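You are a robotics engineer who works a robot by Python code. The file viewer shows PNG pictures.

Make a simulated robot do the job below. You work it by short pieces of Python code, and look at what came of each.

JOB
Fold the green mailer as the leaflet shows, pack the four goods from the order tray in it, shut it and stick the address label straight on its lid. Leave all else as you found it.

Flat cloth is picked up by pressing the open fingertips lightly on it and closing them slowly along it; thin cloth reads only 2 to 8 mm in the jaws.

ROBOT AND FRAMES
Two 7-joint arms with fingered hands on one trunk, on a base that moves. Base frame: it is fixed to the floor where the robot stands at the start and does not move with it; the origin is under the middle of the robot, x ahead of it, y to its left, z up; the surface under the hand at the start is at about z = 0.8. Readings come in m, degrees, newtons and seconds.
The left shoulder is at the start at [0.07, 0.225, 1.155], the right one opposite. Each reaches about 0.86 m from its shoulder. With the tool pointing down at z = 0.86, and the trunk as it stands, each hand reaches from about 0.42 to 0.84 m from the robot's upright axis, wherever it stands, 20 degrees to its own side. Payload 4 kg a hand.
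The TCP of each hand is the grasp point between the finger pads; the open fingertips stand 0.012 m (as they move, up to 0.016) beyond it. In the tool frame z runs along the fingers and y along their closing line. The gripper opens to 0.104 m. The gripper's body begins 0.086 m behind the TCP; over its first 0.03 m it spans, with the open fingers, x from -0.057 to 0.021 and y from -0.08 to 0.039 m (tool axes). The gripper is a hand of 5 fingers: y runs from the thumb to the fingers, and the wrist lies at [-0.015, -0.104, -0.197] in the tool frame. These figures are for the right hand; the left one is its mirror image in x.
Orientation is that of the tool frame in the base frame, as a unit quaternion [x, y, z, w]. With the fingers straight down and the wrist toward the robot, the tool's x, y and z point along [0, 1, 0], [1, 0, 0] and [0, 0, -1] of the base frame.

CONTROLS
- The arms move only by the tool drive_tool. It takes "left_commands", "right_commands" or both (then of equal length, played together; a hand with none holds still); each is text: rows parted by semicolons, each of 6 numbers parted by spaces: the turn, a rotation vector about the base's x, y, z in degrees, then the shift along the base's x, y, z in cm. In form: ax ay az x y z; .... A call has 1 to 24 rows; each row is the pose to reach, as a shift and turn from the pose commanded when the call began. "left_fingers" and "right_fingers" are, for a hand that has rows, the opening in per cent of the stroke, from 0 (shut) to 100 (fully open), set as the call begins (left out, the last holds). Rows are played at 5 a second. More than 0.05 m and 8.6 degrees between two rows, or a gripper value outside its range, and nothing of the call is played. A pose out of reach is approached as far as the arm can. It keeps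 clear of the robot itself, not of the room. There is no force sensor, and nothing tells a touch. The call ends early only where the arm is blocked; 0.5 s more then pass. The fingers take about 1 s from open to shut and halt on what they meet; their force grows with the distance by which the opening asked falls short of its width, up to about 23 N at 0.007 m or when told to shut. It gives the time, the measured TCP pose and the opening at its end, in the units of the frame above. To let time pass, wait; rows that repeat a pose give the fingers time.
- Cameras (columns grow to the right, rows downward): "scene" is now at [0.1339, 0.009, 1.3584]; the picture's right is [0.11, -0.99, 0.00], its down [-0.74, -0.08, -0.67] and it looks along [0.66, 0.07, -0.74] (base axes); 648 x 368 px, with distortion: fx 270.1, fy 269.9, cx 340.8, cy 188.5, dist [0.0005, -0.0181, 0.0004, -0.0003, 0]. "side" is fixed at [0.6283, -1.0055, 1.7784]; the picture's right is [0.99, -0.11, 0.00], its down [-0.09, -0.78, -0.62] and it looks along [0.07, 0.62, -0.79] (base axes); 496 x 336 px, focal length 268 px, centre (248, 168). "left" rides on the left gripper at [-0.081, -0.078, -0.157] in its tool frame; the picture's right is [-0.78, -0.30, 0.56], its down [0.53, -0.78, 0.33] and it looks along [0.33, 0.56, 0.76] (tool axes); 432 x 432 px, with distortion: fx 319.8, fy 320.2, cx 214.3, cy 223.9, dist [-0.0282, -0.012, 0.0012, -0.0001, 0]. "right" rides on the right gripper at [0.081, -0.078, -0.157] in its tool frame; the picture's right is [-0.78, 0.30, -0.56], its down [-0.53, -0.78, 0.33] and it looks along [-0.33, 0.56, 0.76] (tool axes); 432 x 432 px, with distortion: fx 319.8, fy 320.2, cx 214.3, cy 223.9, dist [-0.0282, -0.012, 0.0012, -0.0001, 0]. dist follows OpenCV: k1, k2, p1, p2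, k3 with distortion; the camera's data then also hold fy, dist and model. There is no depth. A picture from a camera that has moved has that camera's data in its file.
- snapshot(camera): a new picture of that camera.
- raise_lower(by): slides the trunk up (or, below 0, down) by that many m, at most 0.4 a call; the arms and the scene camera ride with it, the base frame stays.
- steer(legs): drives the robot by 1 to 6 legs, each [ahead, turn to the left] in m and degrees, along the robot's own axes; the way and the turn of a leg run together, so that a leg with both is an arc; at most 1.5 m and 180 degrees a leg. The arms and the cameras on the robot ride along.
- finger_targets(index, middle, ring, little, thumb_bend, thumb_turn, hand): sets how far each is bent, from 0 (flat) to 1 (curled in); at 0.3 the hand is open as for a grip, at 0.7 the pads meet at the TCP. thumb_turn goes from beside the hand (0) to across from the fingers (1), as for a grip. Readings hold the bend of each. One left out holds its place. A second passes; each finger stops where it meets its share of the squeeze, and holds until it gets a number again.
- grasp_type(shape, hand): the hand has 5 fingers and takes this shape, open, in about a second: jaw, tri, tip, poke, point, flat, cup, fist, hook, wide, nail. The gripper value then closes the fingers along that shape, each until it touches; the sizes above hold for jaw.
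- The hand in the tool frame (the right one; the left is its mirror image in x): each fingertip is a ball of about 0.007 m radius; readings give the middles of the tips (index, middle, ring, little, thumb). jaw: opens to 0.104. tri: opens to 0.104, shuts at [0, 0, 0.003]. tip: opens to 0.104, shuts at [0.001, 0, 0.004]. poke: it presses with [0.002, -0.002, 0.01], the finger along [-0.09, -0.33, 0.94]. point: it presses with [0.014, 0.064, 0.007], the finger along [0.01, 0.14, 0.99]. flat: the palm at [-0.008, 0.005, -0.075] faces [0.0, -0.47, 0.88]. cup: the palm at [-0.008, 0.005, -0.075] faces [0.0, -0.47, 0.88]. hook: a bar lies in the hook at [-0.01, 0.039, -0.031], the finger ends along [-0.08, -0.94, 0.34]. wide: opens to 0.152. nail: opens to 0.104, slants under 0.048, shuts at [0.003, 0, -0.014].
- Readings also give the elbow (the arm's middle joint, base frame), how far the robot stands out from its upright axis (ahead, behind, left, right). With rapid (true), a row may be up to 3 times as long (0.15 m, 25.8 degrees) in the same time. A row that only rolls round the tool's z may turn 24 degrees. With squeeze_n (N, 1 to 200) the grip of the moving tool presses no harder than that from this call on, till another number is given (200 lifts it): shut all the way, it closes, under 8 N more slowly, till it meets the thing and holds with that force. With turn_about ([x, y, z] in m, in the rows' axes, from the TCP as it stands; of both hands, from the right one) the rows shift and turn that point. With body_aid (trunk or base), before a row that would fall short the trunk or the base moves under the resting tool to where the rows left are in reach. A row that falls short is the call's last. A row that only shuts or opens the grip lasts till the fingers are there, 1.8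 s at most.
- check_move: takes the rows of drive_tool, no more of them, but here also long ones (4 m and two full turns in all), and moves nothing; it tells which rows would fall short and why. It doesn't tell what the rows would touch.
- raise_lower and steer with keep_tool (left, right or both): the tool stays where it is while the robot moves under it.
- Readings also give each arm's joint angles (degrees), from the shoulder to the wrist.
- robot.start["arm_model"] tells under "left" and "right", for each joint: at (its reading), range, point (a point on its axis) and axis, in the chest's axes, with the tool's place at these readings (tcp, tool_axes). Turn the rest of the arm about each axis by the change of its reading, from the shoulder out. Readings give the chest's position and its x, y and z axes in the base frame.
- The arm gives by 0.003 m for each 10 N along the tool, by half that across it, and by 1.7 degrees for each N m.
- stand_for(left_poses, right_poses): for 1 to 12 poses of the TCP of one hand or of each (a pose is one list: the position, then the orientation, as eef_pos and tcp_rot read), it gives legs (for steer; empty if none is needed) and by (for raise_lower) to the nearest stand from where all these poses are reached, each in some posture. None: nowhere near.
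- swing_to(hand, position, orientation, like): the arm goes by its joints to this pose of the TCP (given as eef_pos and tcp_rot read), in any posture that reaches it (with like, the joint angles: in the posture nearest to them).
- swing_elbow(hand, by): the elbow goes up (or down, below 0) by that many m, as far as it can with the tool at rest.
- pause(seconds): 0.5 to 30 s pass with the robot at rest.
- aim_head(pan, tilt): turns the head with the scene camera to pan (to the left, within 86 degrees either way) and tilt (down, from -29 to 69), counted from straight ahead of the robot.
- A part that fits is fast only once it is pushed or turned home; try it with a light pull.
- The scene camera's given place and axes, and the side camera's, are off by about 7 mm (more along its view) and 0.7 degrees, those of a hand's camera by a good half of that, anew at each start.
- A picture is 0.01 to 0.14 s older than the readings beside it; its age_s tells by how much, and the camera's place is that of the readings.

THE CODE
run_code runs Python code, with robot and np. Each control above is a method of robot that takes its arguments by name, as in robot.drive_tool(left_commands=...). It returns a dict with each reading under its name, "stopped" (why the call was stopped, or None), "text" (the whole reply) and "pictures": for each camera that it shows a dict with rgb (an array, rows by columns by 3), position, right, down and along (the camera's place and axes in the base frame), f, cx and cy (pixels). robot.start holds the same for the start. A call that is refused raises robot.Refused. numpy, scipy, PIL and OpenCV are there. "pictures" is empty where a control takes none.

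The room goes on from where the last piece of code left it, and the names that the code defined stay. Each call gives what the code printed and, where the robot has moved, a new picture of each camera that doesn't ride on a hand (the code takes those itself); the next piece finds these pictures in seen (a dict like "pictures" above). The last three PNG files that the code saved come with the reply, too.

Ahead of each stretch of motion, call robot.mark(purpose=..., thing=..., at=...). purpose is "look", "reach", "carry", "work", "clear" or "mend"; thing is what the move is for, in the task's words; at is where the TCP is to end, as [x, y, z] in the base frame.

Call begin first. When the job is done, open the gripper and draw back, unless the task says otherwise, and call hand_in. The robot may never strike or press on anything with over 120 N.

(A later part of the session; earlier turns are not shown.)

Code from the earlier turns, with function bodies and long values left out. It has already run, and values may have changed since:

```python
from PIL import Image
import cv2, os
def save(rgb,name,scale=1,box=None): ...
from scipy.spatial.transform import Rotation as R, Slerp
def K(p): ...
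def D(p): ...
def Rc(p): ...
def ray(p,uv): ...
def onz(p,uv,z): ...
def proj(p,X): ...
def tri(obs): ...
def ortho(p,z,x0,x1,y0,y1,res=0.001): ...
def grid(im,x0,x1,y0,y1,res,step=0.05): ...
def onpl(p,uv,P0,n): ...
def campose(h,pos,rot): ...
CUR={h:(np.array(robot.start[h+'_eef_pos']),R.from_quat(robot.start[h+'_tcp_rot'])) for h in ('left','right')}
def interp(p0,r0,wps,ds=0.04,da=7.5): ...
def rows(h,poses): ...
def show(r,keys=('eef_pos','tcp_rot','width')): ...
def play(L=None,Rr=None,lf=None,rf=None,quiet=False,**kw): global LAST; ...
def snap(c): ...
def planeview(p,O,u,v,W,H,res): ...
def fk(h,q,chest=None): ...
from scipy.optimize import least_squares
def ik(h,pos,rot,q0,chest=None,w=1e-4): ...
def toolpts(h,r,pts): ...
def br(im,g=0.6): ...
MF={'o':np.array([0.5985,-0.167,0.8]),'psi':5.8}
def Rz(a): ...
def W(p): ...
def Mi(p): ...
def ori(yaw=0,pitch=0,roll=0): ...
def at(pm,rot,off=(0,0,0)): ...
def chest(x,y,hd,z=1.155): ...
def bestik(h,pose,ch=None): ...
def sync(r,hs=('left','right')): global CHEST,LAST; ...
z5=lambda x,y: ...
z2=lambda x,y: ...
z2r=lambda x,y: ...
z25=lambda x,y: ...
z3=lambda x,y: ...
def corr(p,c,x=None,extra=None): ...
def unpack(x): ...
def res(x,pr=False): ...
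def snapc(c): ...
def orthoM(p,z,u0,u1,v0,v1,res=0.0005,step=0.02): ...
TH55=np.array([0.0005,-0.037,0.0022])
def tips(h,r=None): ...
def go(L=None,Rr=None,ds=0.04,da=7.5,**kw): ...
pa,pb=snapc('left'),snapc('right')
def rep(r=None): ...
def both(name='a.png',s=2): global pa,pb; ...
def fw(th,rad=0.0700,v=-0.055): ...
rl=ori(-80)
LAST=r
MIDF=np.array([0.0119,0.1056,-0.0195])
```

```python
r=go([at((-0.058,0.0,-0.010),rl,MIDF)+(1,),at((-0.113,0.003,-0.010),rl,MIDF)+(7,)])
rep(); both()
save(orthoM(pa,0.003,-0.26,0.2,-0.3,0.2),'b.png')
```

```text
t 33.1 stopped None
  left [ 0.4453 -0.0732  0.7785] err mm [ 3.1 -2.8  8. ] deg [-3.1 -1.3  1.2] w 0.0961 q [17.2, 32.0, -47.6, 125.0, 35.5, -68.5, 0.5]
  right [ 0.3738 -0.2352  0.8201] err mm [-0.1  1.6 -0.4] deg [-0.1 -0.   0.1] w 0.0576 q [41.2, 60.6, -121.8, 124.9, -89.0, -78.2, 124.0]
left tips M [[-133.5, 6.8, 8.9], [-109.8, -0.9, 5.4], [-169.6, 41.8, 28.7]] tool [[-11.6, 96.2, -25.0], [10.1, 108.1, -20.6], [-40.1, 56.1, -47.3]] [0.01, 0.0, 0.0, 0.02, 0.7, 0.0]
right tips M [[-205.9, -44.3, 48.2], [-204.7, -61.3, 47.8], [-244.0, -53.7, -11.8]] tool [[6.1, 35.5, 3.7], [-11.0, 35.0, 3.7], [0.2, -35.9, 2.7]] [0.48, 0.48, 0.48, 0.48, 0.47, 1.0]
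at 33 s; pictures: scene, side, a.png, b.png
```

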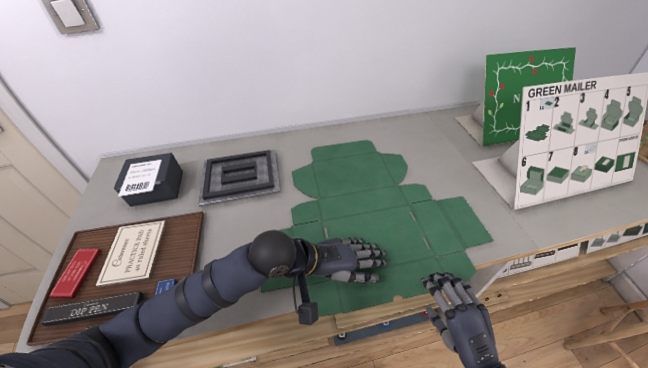

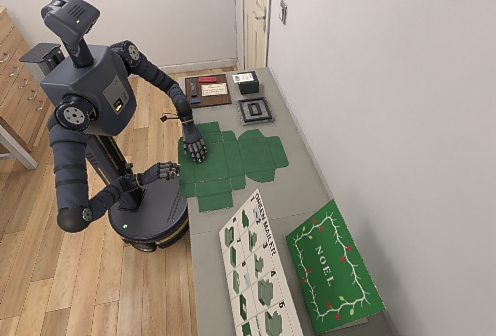

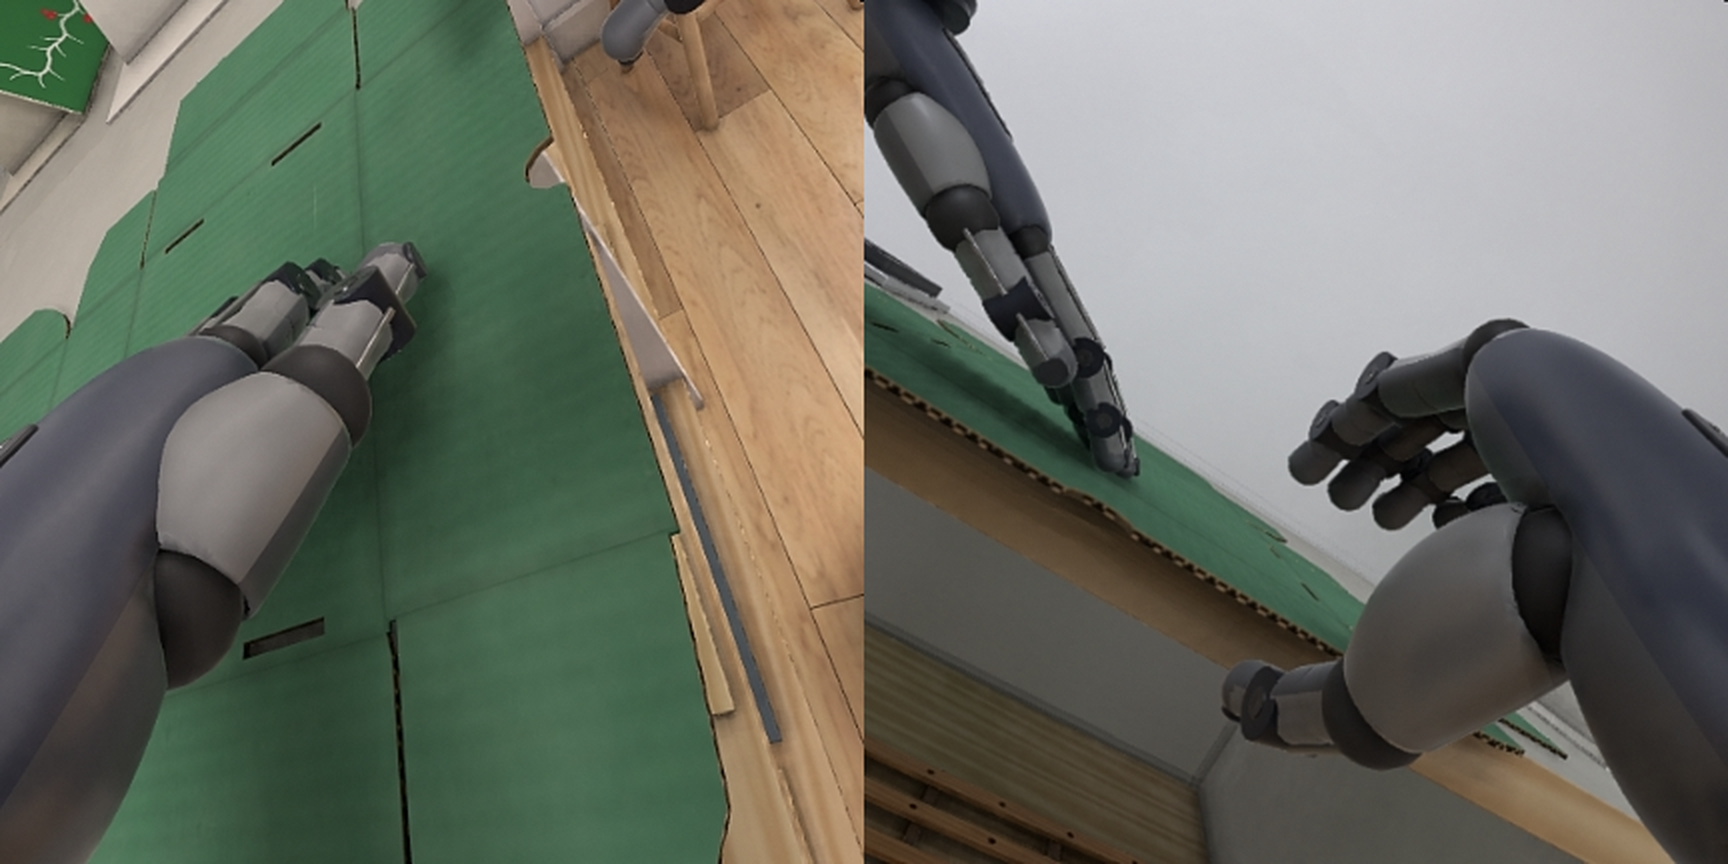

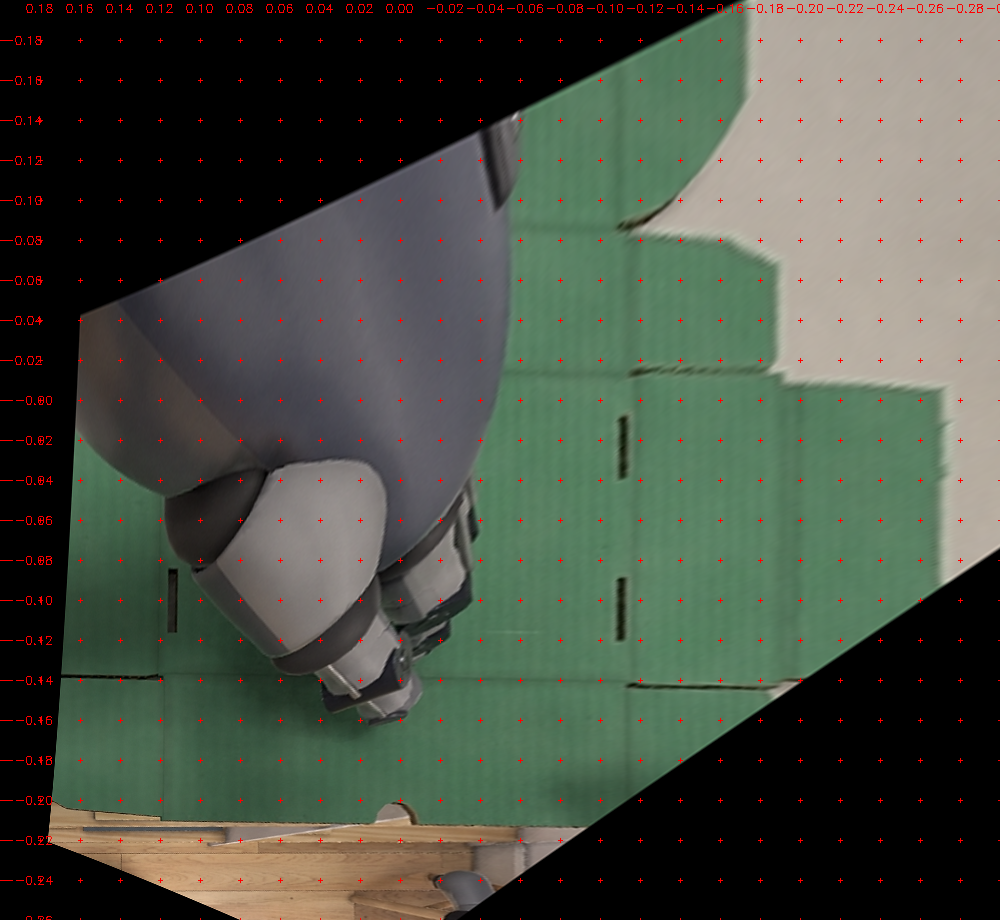

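```python
TF=dict(MF)
def setMF(du,dv,dpsi):
    MF['o']=W((du,dv,0)); MF['psi']=MF['psi']+dpsi
setMF(-0.0615,0.002,-0.9)
A_,B_,T_=0.077,0.1185,0.003
def hinge(p,ax,ang):
    Rm=R.from_rotvec(np.array(ax,float)*np.radians(ang)).as_matrix(); T=np.eye(4); T[:3,:3]=Rm; p=np.array([p[0],p[1],HZ]); T[:3,3]=p-Rm@p; return T
HZ=0.0015
ANG=dict(F=0,B=0,lid=0,tuck=0,wL=0,wR=0,FL=0,FR=0,BL=0,BR=0,sL=0,sR=0,rL=0,rR=0,iL=0,iR=0)
def model(a,z=0.0015):
    out={}
    def add(n,T,pts): out[n]=(np.c_[np.array(pts,float),np.full(len(pts),z),np.ones(len(pts))]@T.T)[:,:3]
    I=np.eye(4); add('base',I,[(-A_,-B_),(-A_,B_),(A_,B_),(A_,-B_)])
    TFr=hinge((-A_,0),(0,1,0),a['F']); add('F',TFr,[(-A_,-.1155),(-.15,-.1155),(-.15,-.011),(-.14,0),(-.15,.011),(-.15,.1155),(-A_,.1155)])
    TB=hinge((A_,0),(0,-1,0),a['B']); add('B',TB,[(A_,-.1155),(.1505,-.1155),(.1505,.1155),(A_,.1155)])
    TL_=TB@hinge((.1505,0),(0,-1,0),a['lid']); add('lid',TL_,[(.1505,-.1075),(.2995,-.1075),(.2995,.1075),(.1505,.1075)])
    TT=TL_@hinge((.2995,0),(0,-1,0),a['tuck']); add('tuck',TT,[(.2995,-.102),(.345,-.102),(.36,-.096),(.3665,-.08),(.3665,.08),(.36,.096),(.345,.102),(.2995,.102)])
    for s,k in((1,'L'),(-1,'R')):
        add('w'+k,TL_@hinge((0,s*.1075),(s,0,0),a['w'+k]),[(.152,s*.1075),(.156,s*.122),(.17,s*.14),(.192,s*.158),(.2155,s*.1715),(.271,s*.1715),(.294,s*.1075)])
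        add('F'+k,TFr@hinge((0,s*.1155),(s,0,0),a['F'+k]),[(-.08,s*.1155),(-.08,s*.1875),(-.132,s*.1875),(-.1445,s*.163),(-.148,s*.1155)])
        add('B'+k,TB@hinge((0,s*.1155),(s,0,0),a['B'+k]),[(.08,s*.1155),(.08,s*.1875),(.132,s*.1875),(.1445,s*.163),(.148,s*.1155)])
        TS=hinge((0,s*B_),(s,0,0),a['s'+k]); add('s'+k,TS,[(-.078,s*B_),(-.078,s*.192),(.078,s*.192),(.078,s*B_)])
        TR=TS@hinge((0,s*.192),(s,0,0),a['r'+k]); add('r'+k,TR,[(-.074,s*.192),(-.074,s*.1985),(.074,s*.1985),(.074,s*.192)])
        TI=TR@hinge((0,s*.1985),(s,0,0),a['i'+k]); add('i'+k,TI,[(-.074,s*.1985),(-.0705,s*.2695),(.0705,s*.2695),(.074,s*.1985)])
        for q in(1,-1): add('slot%s%d'%(k,q),I,[(q*.025,s*.11),(q*.025,s*.1145),(q*.057,s*.1145),(q*.057,s*.11)])
    return out
def overlay(p,a=None,s=2,col=(255,60,60),box=None,g=0.8):
    im=br(Image.fromarray(p['rgb']).resize((int(p['rgb'].shape[1]*s),int(p['rgb'].shape[0]*s)),Image.BICUBIC),g).copy()
    for n,poly in model(a or ANG).items():
        for i in range(len(poly)):
            seg=W(np.linspace(poly[i],poly[(i+1)%len(poly)],8)); c=(seg-p['position'])@Rc(p)
            ok=(c[:,2]>0.02)&(np.hypot(c[:,0],c[:,1])<1.55*c[:,2])
            if ok.sum()<2: continue
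            uv=(proj(p,seg[ok])+0.5)*s-0.5
            cv2.polylines(im,[np.round(uv*16).astype(np.int32)],False,col,1,cv2.LINE_AA,4)
    if box: im=im[int(box[1]*s):int(box[3]*s),int(box[0]*s):int(box[2]*s)]
    return im
def view(a=None,sc=True,box=(200,30,540,330)):
    global pa,pb,pc,pd
    pa,pb,pc=snapc('left'),snapc('right'),snapc('scene')
    save(np.hstack([overlay(pa,a),overlay(pb,a)]),'a.png')
    if sc: save(overlay(pc,a,3.5,box=box),'b.png')
rl=ori(-80); rs2=ori(5,58)
def fw(th,rho=0.057,v=-0.055,rot=None):
    t=np.radians(th); return at((-A_-rho*np.cos(t)-0.0095*np.sin(t),v,HZ+rho*np.sin(t)-0.0095*np.cos(t)),rot or rs2,(0.0002,-0.036,0.0027))
robot.mark(purpose='work',thing='green mailer front wall',at=list(fw(110)[0]))
r=go([at((-0.05,0.0,0.02),rl,MIDF)+(1,),at((0.03,0.02,0.02),rl,MIDF)+(3,),at((0.032,0.02,-0.003),rl,MIDF)+(2,)],[at((-0.17,-0.055,-0.016),rs2,TH55)+(3,),at((-0.139,-0.055,-0.016),rs2,TH55)+(3,)],quiet=True)
r=play(Rr=[fw(0,0.061),fw(10,0.061),fw(22,0.06)]+[fw(t) for t in (35,48,61,74,86,96,104,110)])
ANG['F']=110
rep(); view()
```

```text
t 37.5 stopped None
  left [ 0.5301 -0.0449  0.7848] err mm [ 4.8 -1.7  7.3] deg [-2.  -0.9  1. ] w 0.0 q [24.9, 34.9, -42.4, 113.7, 50.5, -66.7, -11.0]
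  right [ 0.486  -0.2222  0.8904] err mm [-2.3  0.3  0.1] deg [-0.2  0.2 -0.2] w 0.0561 q [55.9, 56.4, -112.4, 129.4, -65.7, -67.9, 116.2]
left tips M [[10.5, 23.8, 11.9], [39.7, 17.6, 8.7], [-22.7, 58.8, 33.9]] tool [[-14.3, 96.0, -23.6], [13.1, 107.5, -19.8], [-40.1, 56.1, -47.3]] [0.0, 0.0, 0.0, 0.03, 0.7, 0.0]
right tips M [[-30.5, -45.2, 118.4], [-29.4, -62.3, 118.1], [-68.1, -55.1, 59.7]] tool [[6.1, 35.5, 3.7], [-11.0, 35.0, 3.7], [-0.4, -34.6, 2.7]] [0.48, 0.48, 0.48, 0.48, 0.48, 1.0]
at 37 s; pictures: scene, side, a.png, b.png
```

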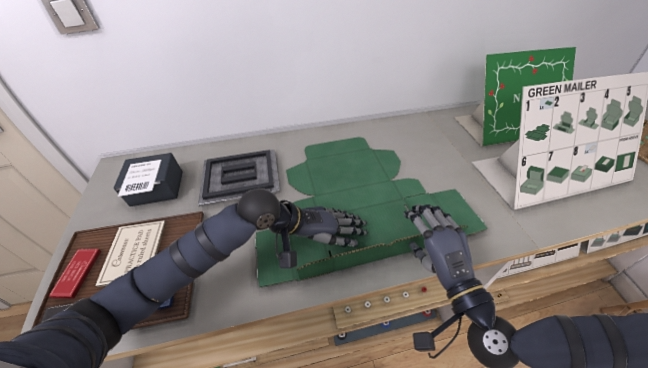

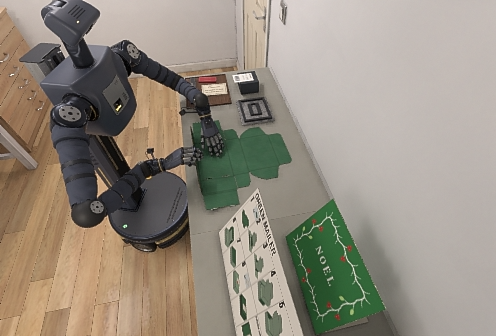

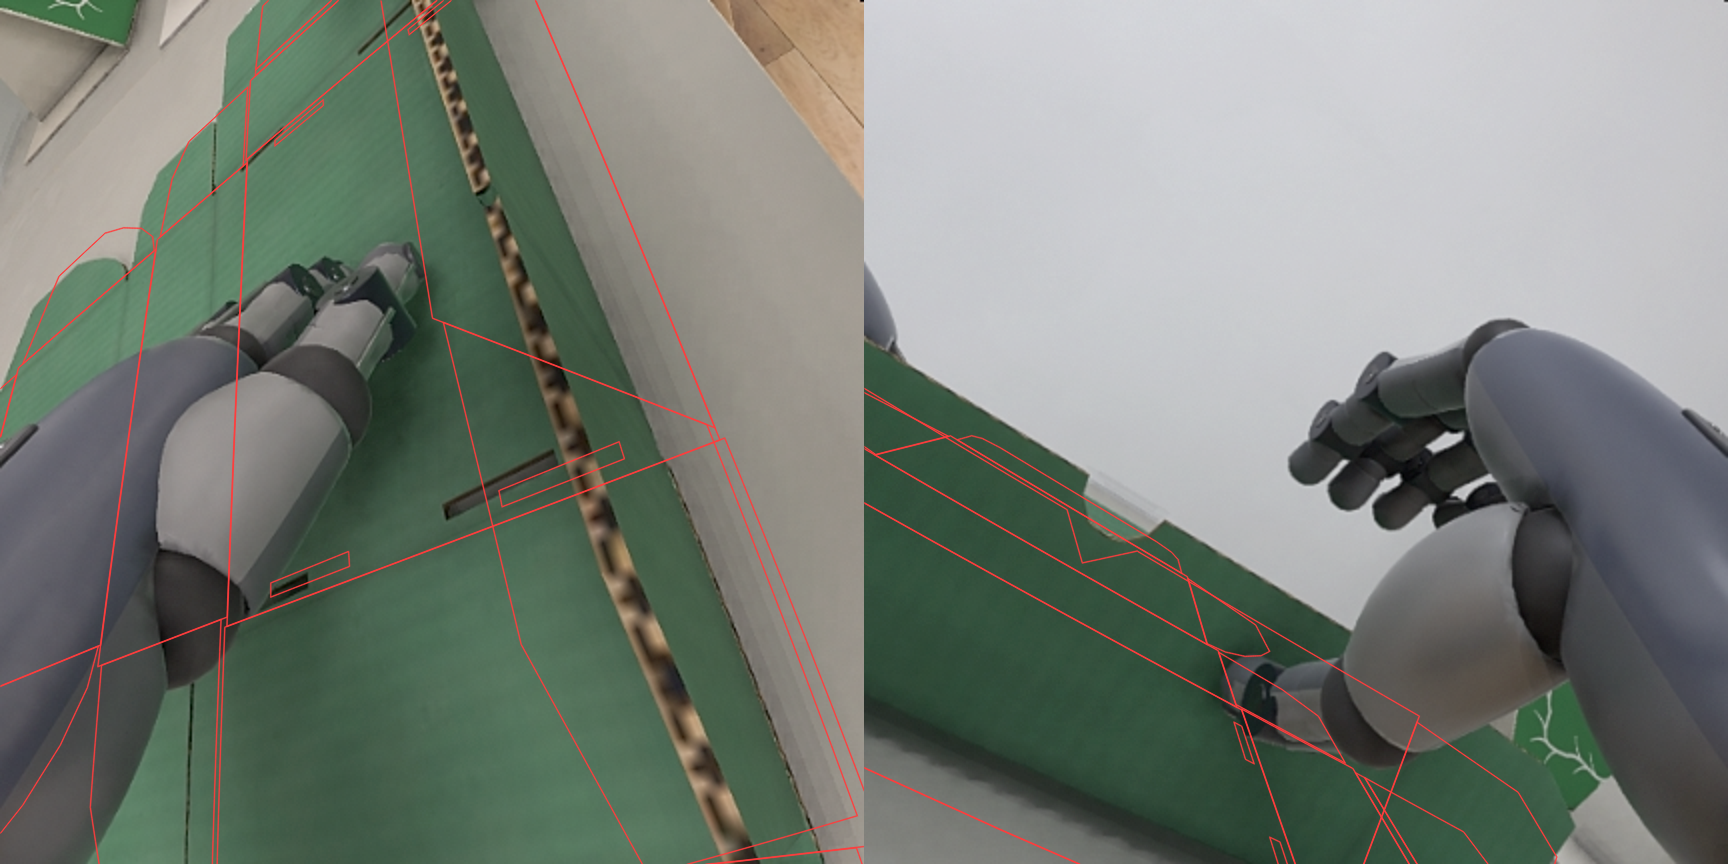

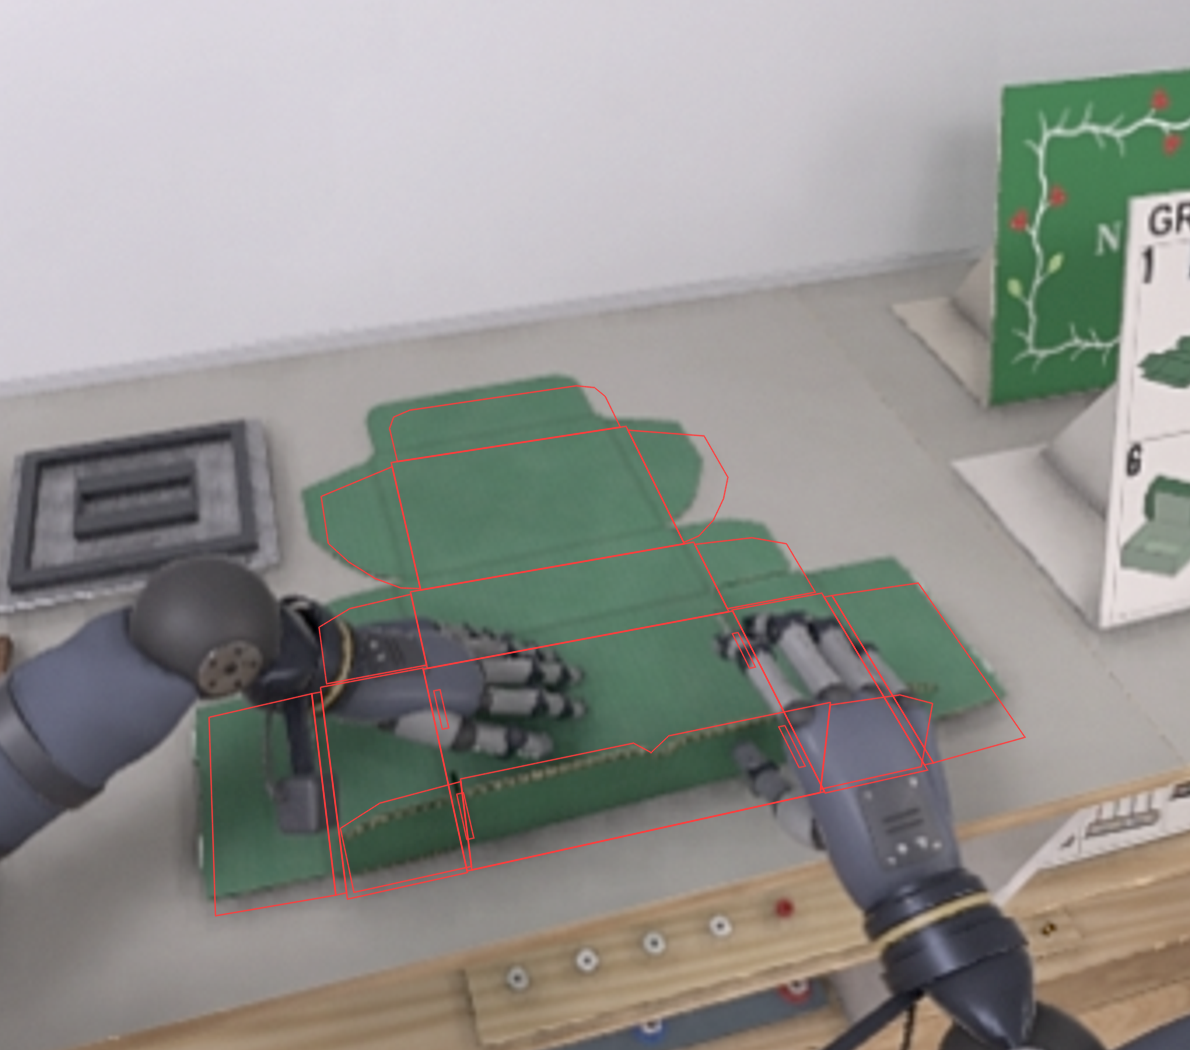

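```python
from scipy import ndimage as ndi
def greenmask(rgb):
    x=rgb.astype(float); r_,g_,b_=x[...,0],x[...,1],x[...,2]
    return (g_-np.maximum(r_,b_))/(g_+12)
def edgepts(p,maxn=500):
    rgb=p['rgb']; g=greenmask(rgb); m=g>0.085
    m=ndi.binary_closing(ndi.binary_opening(m),iterations=2)
    up=cv2.resize(np.clip(g,0,0.17).astype(np.float32),None,fx=2,fy=2,interpolation=cv2.INTER_LINEAR)>0.085
    m2=cv2.resize(m.astype(np.uint8),None,fx=2,fy=2,interpolation=cv2.INTER_NEAREST)>0
    e=up&~ndi.binary_erosion(up)&ndi.binary_dilation(m2,iterations=2)&~ndi.binary_erosion(m2,iterations=3)
    lum=rgb.astype(float).mean(2); out=(~ndi.binary_dilation(m,iterations=2)).astype(float)
    lo=ndi.uniform_filter(lum*out,9)/(ndi.uniform_filter(out,9)+1e-6)
    dark=ndi.uniform_filter(((lum<75)*out).astype(float),11)
    ys,xs=np.nonzero(e); uv=np.c_[xs,ys]/2-0.25; i=np.clip(np.round(uv).astype(int),0,[rgb.shape[1]-1,rgb.shape[0]-1])
    ok=(lo[i[:,1],i[:,0]]>105)&(dark[i[:,1],i[:,0]]<0.02)&(uv[:,0]>3)&(uv[:,1]>3)&(uv[:,0]<rgb.shape[1]-4)&(uv[:,1]<rgb.shape[0]-4)
    uv=uv[ok]
    if len(uv)>maxn: uv=uv[np.random.RandomState(0).choice(len(uv),maxn,replace=False)]
    return cv2.undistortPoints(uv[:,None,:].astype(float),K(p),D(p))[:,0] if len(uv) else np.zeros((0,2))
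POSE=dict(z=0.,pit=0.,rol=0.)
def Wfull(pts,x=None):
    x=x or {}
    Rm=R.from_euler('ZYX',[x.get('psi',0),x.get('pit',POSE['pit']),x.get('rol',POSE['rol'])],degrees=True)
    return W(Rm.apply(pts)+np.array([x.get('u',0),x.get('v',0),x.get('z',POSE['z'])])/1000)
def segs(a,x=None):
    A1=[];B1=[]
    for n,poly in model(a).items():
        if n.startswith('slot'): continue
        A1.append(poly);B1.append(np.roll(poly,-1,0))
    return Wfull(np.vstack(A1),x),Wfull(np.vstack(B1),x)
def panelpt(a,n,uv,z=0.0015):
    flat=model({k:0 for k in a})[n]; cur=model(a)[n]
    Mx=np.linalg.lstsq(np.c_[flat[:,:2],np.ones(len(flat))],cur,rcond=None)[0]; nrm=np.cross(Mx[0],Mx[1])
    return np.array([uv[0],uv[1],1])@Mx+nrm*(z-0.0015)
def fit(pics,free,pts=(),apply=True,scales=(8,3,1.5),wp=3.0):
    E=[(p,edgepts(p)) for p in pics]
    def get(x):
        d=dict(zip(free,x)); a=dict(ANG); a.update({k:v for k,v in d.items() if k in ANG}); return d,a
    x0=np.array([ANG[k] if k in ANG else POSE.get(k,0.) for k in free],float)
    def f(x,sc):
        d,a=get(x); s0,s1=segs(a,d); out=[]
        for p,e in E:
            if not len(e): continue
            c0=(s0-p['position'])@Rc(p); c1=(s1-p['position'])@Rc(p); ok=(c0[:,2]>0.02)|(c1[:,2]>0.02); c0,c1=c0[ok],c1[ok]
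            for ca,cb in((c0,c1),(c1,c0)):
                m=ca[:,2]<0.02; t=((0.02-ca[m,2])/(cb[m,2]-ca[m,2]))[:,None]; ca[m]=ca[m]+t*(cb[m]-ca[m])
            a0=c0[:,:2]/c0[:,2:];a1=c1[:,:2]/c1[:,2:]; dd=a1-a0
            t=np.clip(((e[:,None]-a0)*dd).sum(2)/((dd*dd).sum(1)+1e-12),0,1)
            dist=np.linalg.norm(e[:,None]-a0-t[...,None]*dd,axis=2).min(1)*p['f']
            out.append(np.sqrt(np.log1p((dist/sc)**2))*0.5)
        for p,n,uv,px in pts:
            out.append((proj(p,Wfull(panelpt(a,n,uv[:2],uv[2] if len(uv)>2 else 0.0015),d))[0]-px)*wp/max(sc,1.5))
        out.append((x-x0)*0.02)
        return np.concatenate(out)
    x=x0.copy()
    for sc in scales: x=least_squares(f,x,args=(sc,),diff_step=None,x_scale=1.0,max_nfev=25).x
    d,a=get(x); print({k:round(float(v),1) for k,v in d.items()})
    for p,n,uv,px in pts:
        e=proj(p,Wfull(panelpt(a,n,uv[:2],uv[2] if len(uv)>2 else 0.0015),d))[0]-px
        if np.abs(e).max()>2.5: print('  resid',n,uv,np.round(e,1))
    if apply:
        ANG.update(a); setMF(d.get('u',0)/1000,d.get('v',0)/1000,d.get('psi',0))
        for k in POSE:
            if k in d: POSE[k]=d[k]
        t=Rz(-TF['psi']).apply(MF['o']-TF['o']); print('box in table frame',np.round(t[:2]*1000,1),round(MF['psi']-TF['psi'],1))
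    return d
def overlay(p,a=None,s=2,col=(255,60,60),box=None,g=0.8):
    im=br(Image.fromarray(p['rgb']).resize((int(p['rgb'].shape[1]*s),int(p['rgb'].shape[0]*s)),Image.BICUBIC),g).copy()
    for n,poly in model(a or ANG).items():
        for i in range(len(poly)):
            seg=Wfull(np.linspace(poly[i],poly[(i+1)%len(poly)],12)); c=(seg-p['position'])@Rc(p)
            ok=(c[:,2]>0.02)&(np.hypot(c[:,0],c[:,1])<1.55*c[:,2])
            if ok.sum()<2: continue
            uv=(proj(p,seg[ok])+0.5)*s-0.5
            cv2.polylines(im,[np.round(uv*16).astype(np.int32)],False,col,1,cv2.LINE_AA,4)
    if box: im=im[int(box[1]*s):int(box[3]*s),int(box[0]*s):int(box[2]*s)]
    return im
def grab():
    global pa,pb,pc,pd
    pa,pb,pc,pd=snapc('left'),snapc('right'),snapc('scene'),snapc('side')
SBOX=(200,30,540,330)
def draw(s=1.6):
    top=np.hstack([overlay(pa,s=s),overlay(pb,s=s)])
    a=overlay(pc,s=2.5,box=SBOX); b_=overlay(pd,s=4,box=(150,60,300,240))
    h=max(a.shape[0],b_.shape[0]); pad=lambda x:np.pad(x,((0,h-x.shape[0]),(0,0),(0,0)))
    save(top,'a.png'); save(np.hstack([pad(a),pad(b_)]),'b.png')
zs=lambda x,y:(x/3.5+200-0.5,y/3.5+30-0.5)
grab(); ANG['F']=90
pts=[(pc,'wL',(.271,.1715),zs(302,493)),(pc,'wR',(.271,-.1715),zs(680,422)),(pc,'iR',(.0705,-.2695),zs(893,558)),(pc,'iL',(-.0705,.2695),zs(210,897)),
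(pa,'base',(-.041,.1122,.003),z2(499,485)),(pa,'base',(.041,-.1122,.003),z2(262,149)),(pa,'base',(-.041,-.1122,.003),z2(385,27)),(pb,'F',(-.15,.011,0),z2r(1088,474)),(pb,'F',(-.15,-.011,0),z2r(1166,520))]
fit([pa,pb,pc,pd],['u','v','psi','z','pit','rol','F','B'],pts); draw()
```

```text
{'u': 16.1, 'v': 3.5, 'psi': 2.3, 'z': 5.3, 'pit': 2.6, 'rol': -0.1, 'F': 82.9, 'B': 2.4}
box in table frame [-45.4   5.2] 1.4
at 37 s; pictures: a.png, b.png
```

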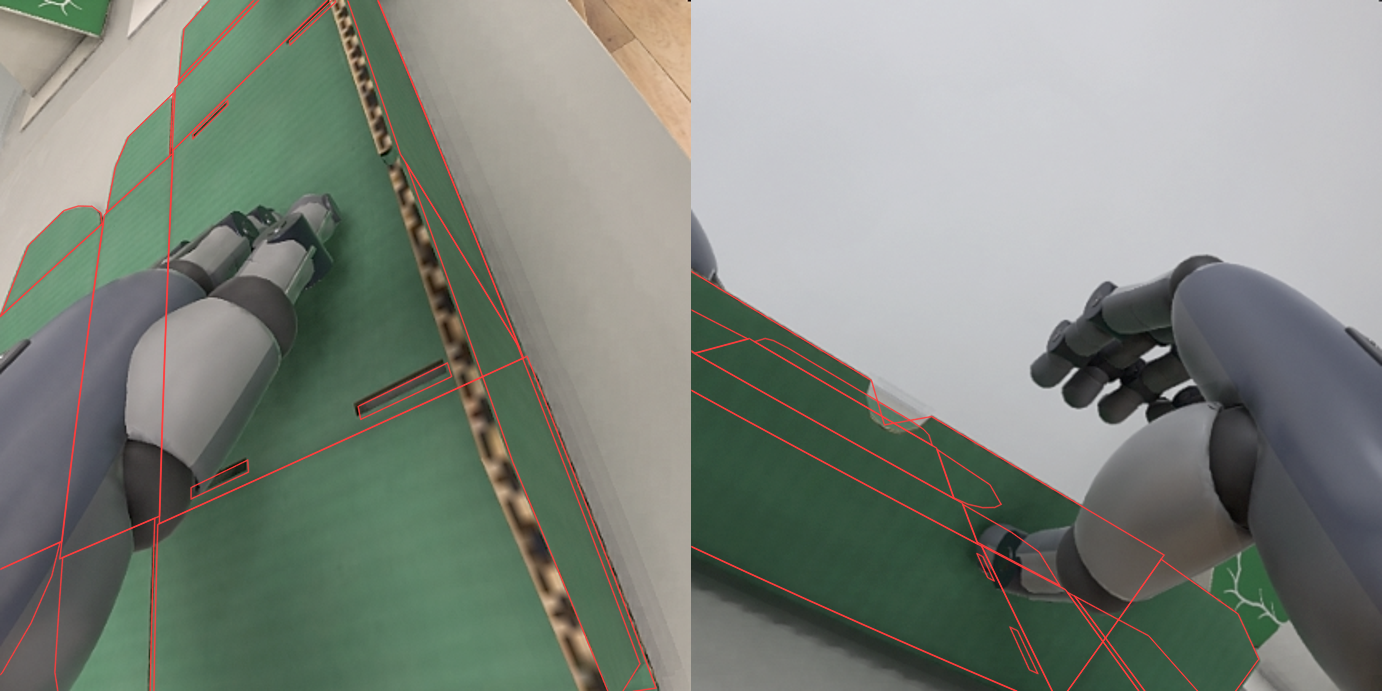

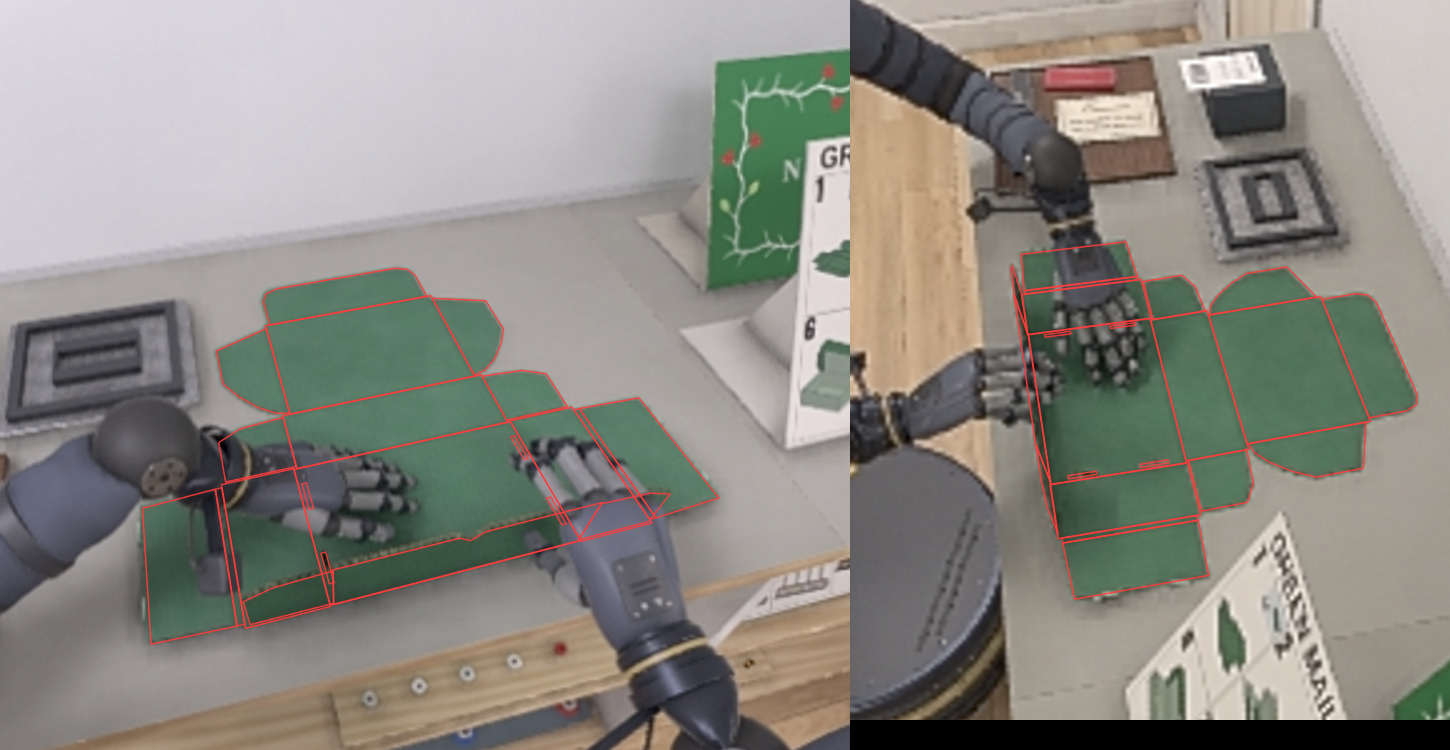

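```python
print(tips('right')[4],tips('left')[1],Mi(CUR['left'][0]+CUR['left'][1].apply(MIDF)))
rs2=CUR['right'][1]
lp=(CUR['left'][0]+np.array([0,0,-0.003]),CUR['left'][1])
r=play([lp],[fw(t,0.053,-0.058) for t in (93,99,105,110,114)])
grab(); ANG['F']=108
fit([pa,pb,pc,pd],['u','v','psi','z','pit','rol','F','B']); draw(); rep()
```

```text
[-0.0864 -0.0551  0.0597] [0.0241 0.0132 0.0087] [ 0.0166  0.0159 -0.003 ]
t 39.0 stopped None
  left [ 0.5285 -0.0455  0.7826] err mm [ 3.2 -2.3  8.1] deg [-2.2 -1.1  0.9] w 0.0958 q [24.6, 34.9, -42.5, 113.5, 50.4, -66.2, -11.3]
  right [ 0.5068 -0.2215  0.8873] err mm [-2.4  1.3  1.6] deg [-0.   0.1  0. ] w 0.0547 q [56.5, 54.3, -110.5, 126.1, -63.7, -66.3, 117.3]
{'u': -0.8, 'v': 0.7, 'psi': 0.0, 'z': 0.8, 'pit': -0.6, 'rol': -0.1, 'F': 109.0, 'B': -0.8}
box in table frame [-46.1   5.9] 1.4
left tips M [[-2.5, 22.4, 9.2], [19.7, 11.8, 7.4], [-37.7, 56.0, 31.8]] tool [[-10.5, 93.6, -22.8], [9.9, 107.3, -20.3], [-40.1, 56.1, -47.3]] [0.02, 0.0, 0.0, 0.02, 0.7, 0.0]
right tips M [[-27.2, -49.3, 115.4], [-26.6, -66.4, 115.0], [-64.3, -57.4, 57.1]] tool [[6.1, 35.5, 3.7], [-11.0, 35.0, 3.7], [-0.2, -33.8, 3.0]] [0.48, 0.48, 0.48, 0.48, 0.5, 1.0]
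at 39 s; pictures: scene, side, a.png, b.png
```

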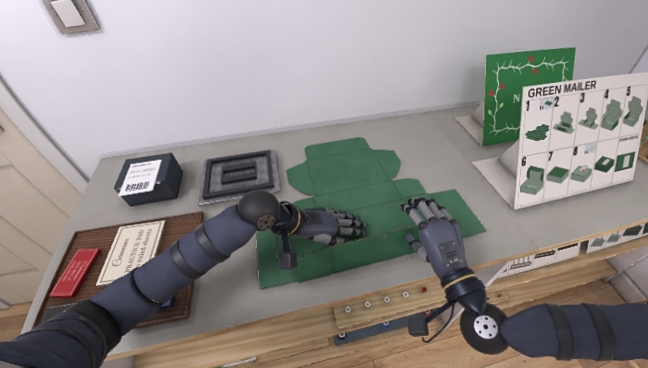

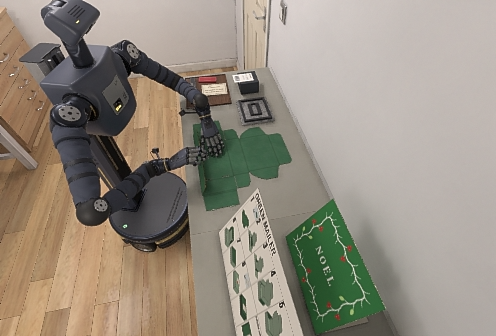

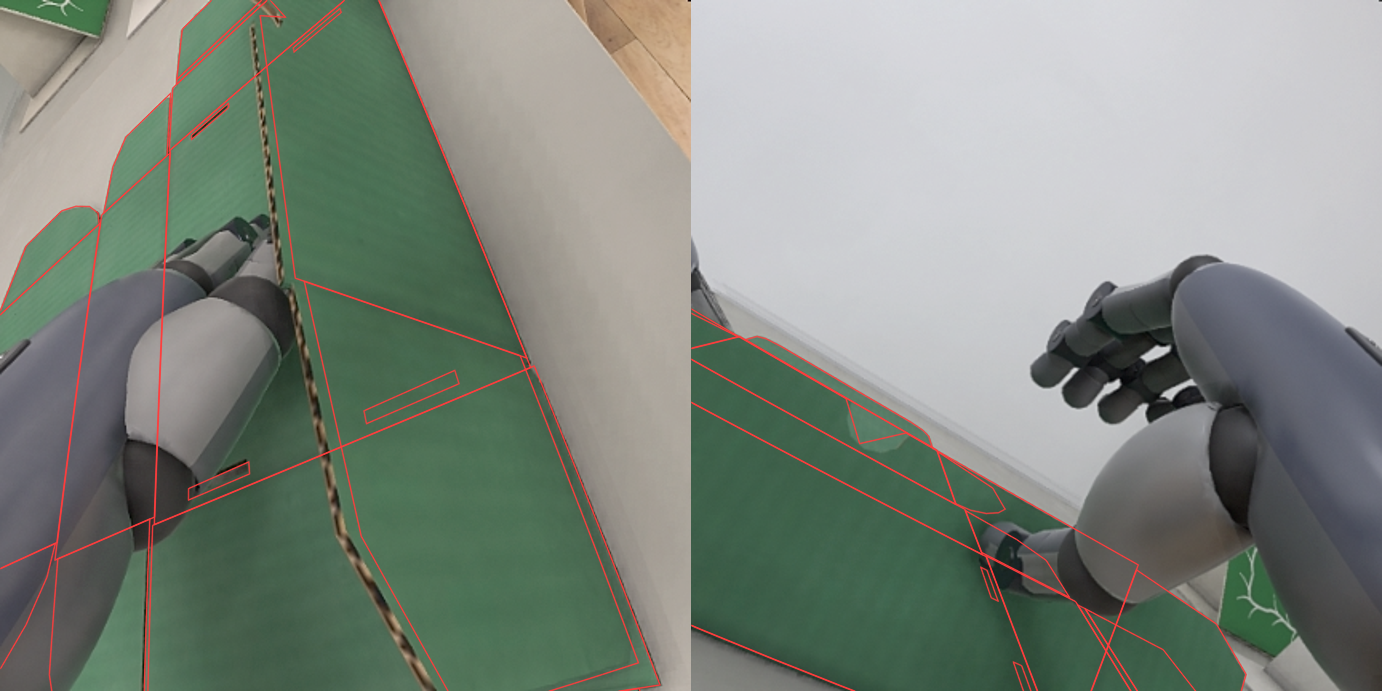

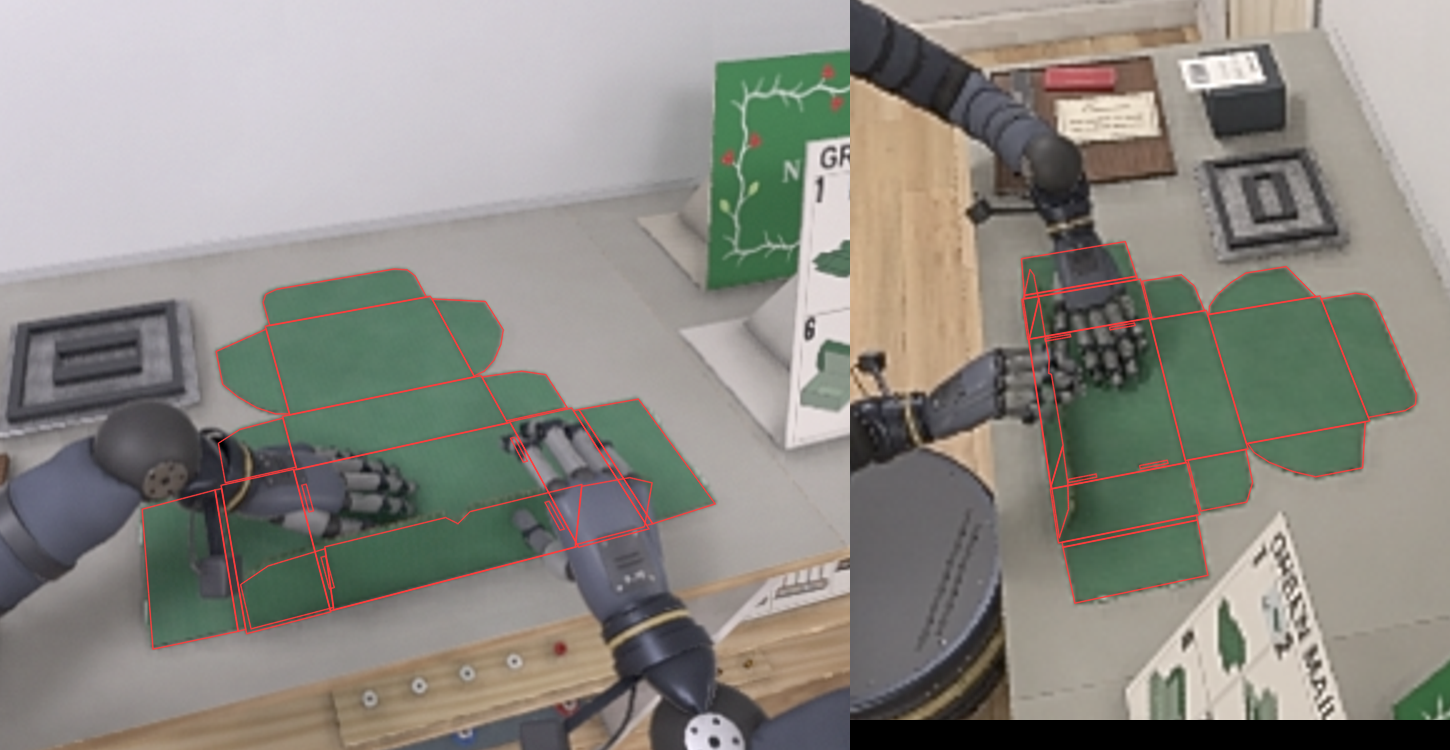

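```python
r=play(Rr=[fw(t,0.054,-0.058) for t in (105,93,80,66)])
grab(); ANG['F']=85
fit([pa,pb,pc,pd],['u','v','psi','z','pit','rol','F','B']); draw(); rep()
```

```text
t 40.3 stopped None
  left [ 0.5301 -0.0451  0.7821] err mm [ 4.8 -1.9  7.6] deg [-2.2 -1.1  0.8] w 0.0 q [24.6, 34.9, -42.4, 113.5, 50.4, -66.1, -11.3]
  right [ 0.4652 -0.2271  0.8792] err mm [-0.   0.5  0.3] deg [-0.2 -0.2 -0.2] w 0.0559 q [53.3, 57.9, -114.2, 129.5, -70.6, -69.7, 117.9]
{'u': -12.4, 'v': -2.0, 'psi': 3.0, 'z': 16.1, 'pit': 5.3, 'rol': 1.5, 'F': 74.0, 'B': 5.8}
box in table frame [-58.4   3.6] 4.4
left tips M [[11.8, 21.5, 9.9], [34.2, 12.2, 6.9], [-20.8, 59.5, 31.3]] tool [[-11.5, 96.0, -23.9], [9.9, 107.3, -20.3], [-40.1, 56.1, -47.3]] [0.0, 0.0, 0.0, 0.03, 0.7, 0.0]
right tips M [[-59.3, -44.7, 107.4], [-59.7, -61.8, 107.0], [-97.9, -51.2, 47.3]] tool [[6.1, 35.5, 3.7], [-11.0, 35.0, 3.7], [-0.5, -35.9, 2.7]] [0.48, 0.48, 0.48, 0.48, 0.49, 1.0]
at 40 s; pictures: scene, side, a.png, b.png
```

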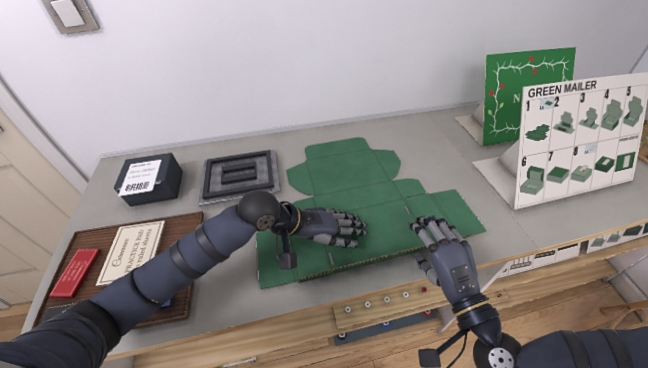

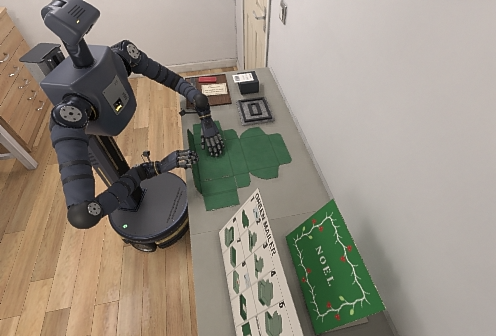

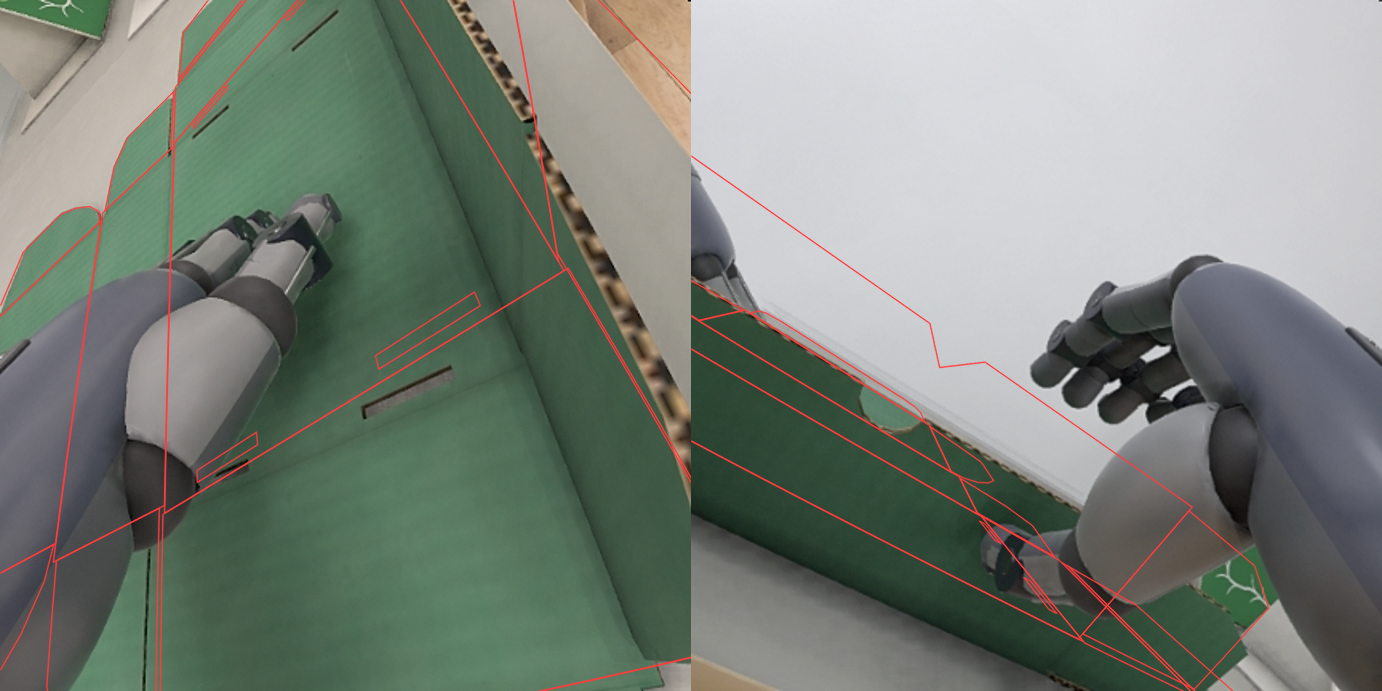

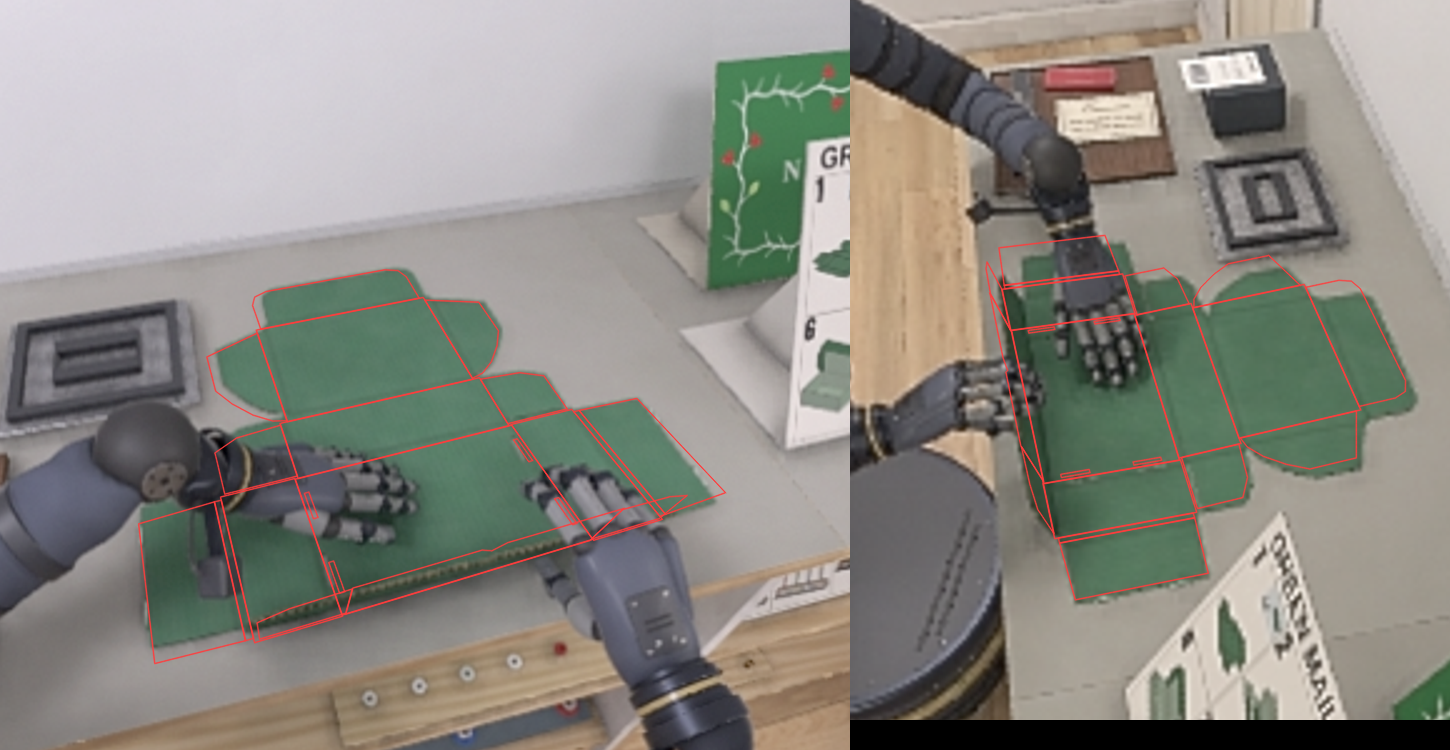

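```python
def setT(u,v,psi):
    MF['o']=TF['o']+Rz(TF['psi']).apply([u/1000,v/1000,0]); MF['psi']=TF['psi']+psi
setT(-46.1,5.9,1.4); POSE.update(z=0,pit=0,rol=0); ANG.update(B=0,F=65)
z16=lambda x,y:(x/1.6-0.5,y/1.6-0.5)
z16r=lambda x,y:((x-691)/1.6-0.5,y/1.6-0.5)
pts=[(pb,'F',(-.15,.011,0),z16r(861,387)),(pb,'F',(-.15,-.011,0),z16r(924,423))]
fit([pb,pc,pd],['u','v','psi','F'],pts,scales=(3,1.5)); draw(); rep()
print(Mi(pa['position']),pa['age_s'],Mi(campose('left',LAST['left_eef_pos'],R.from_quat(LAST['left_tcp_rot']))['position']),Mi(snap('left')['position']))
```

```text
{'u': -1.4, 'v': -1.9, 'psi': 0.0, 'F': 69.2}
box in table frame [-47.4   4. ] 1.4
left tips M [[-0.3, 22.0, 9.9], [22.5, 13.9, 6.9], [-34.8, 58.2, 31.3]] tool [[-11.5, 96.0, -23.9], [9.9, 107.3, -20.3], [-40.1, 56.1, -47.3]] [0.0, 0.0, 0.0, 0.03, 0.7, 0.0]
right tips M [[-67.9, -47.8, 107.4], [-67.4, -64.9, 107.0], [-106.1, -56.3, 47.3]] tool [[6.1, 35.5, 3.7], [-11.0, 35.0, 3.7], [-0.5, -35.9, 2.7]] [0.48, 0.48, 0.48, 0.48, 0.49, 1.0]
[-0.0946  0.1819  0.1308] 0.097 [-0.0966  0.1873  0.1362] [-0.0974  0.1888  0.1355]
at 40 s; pictures: a.png, b.png
```

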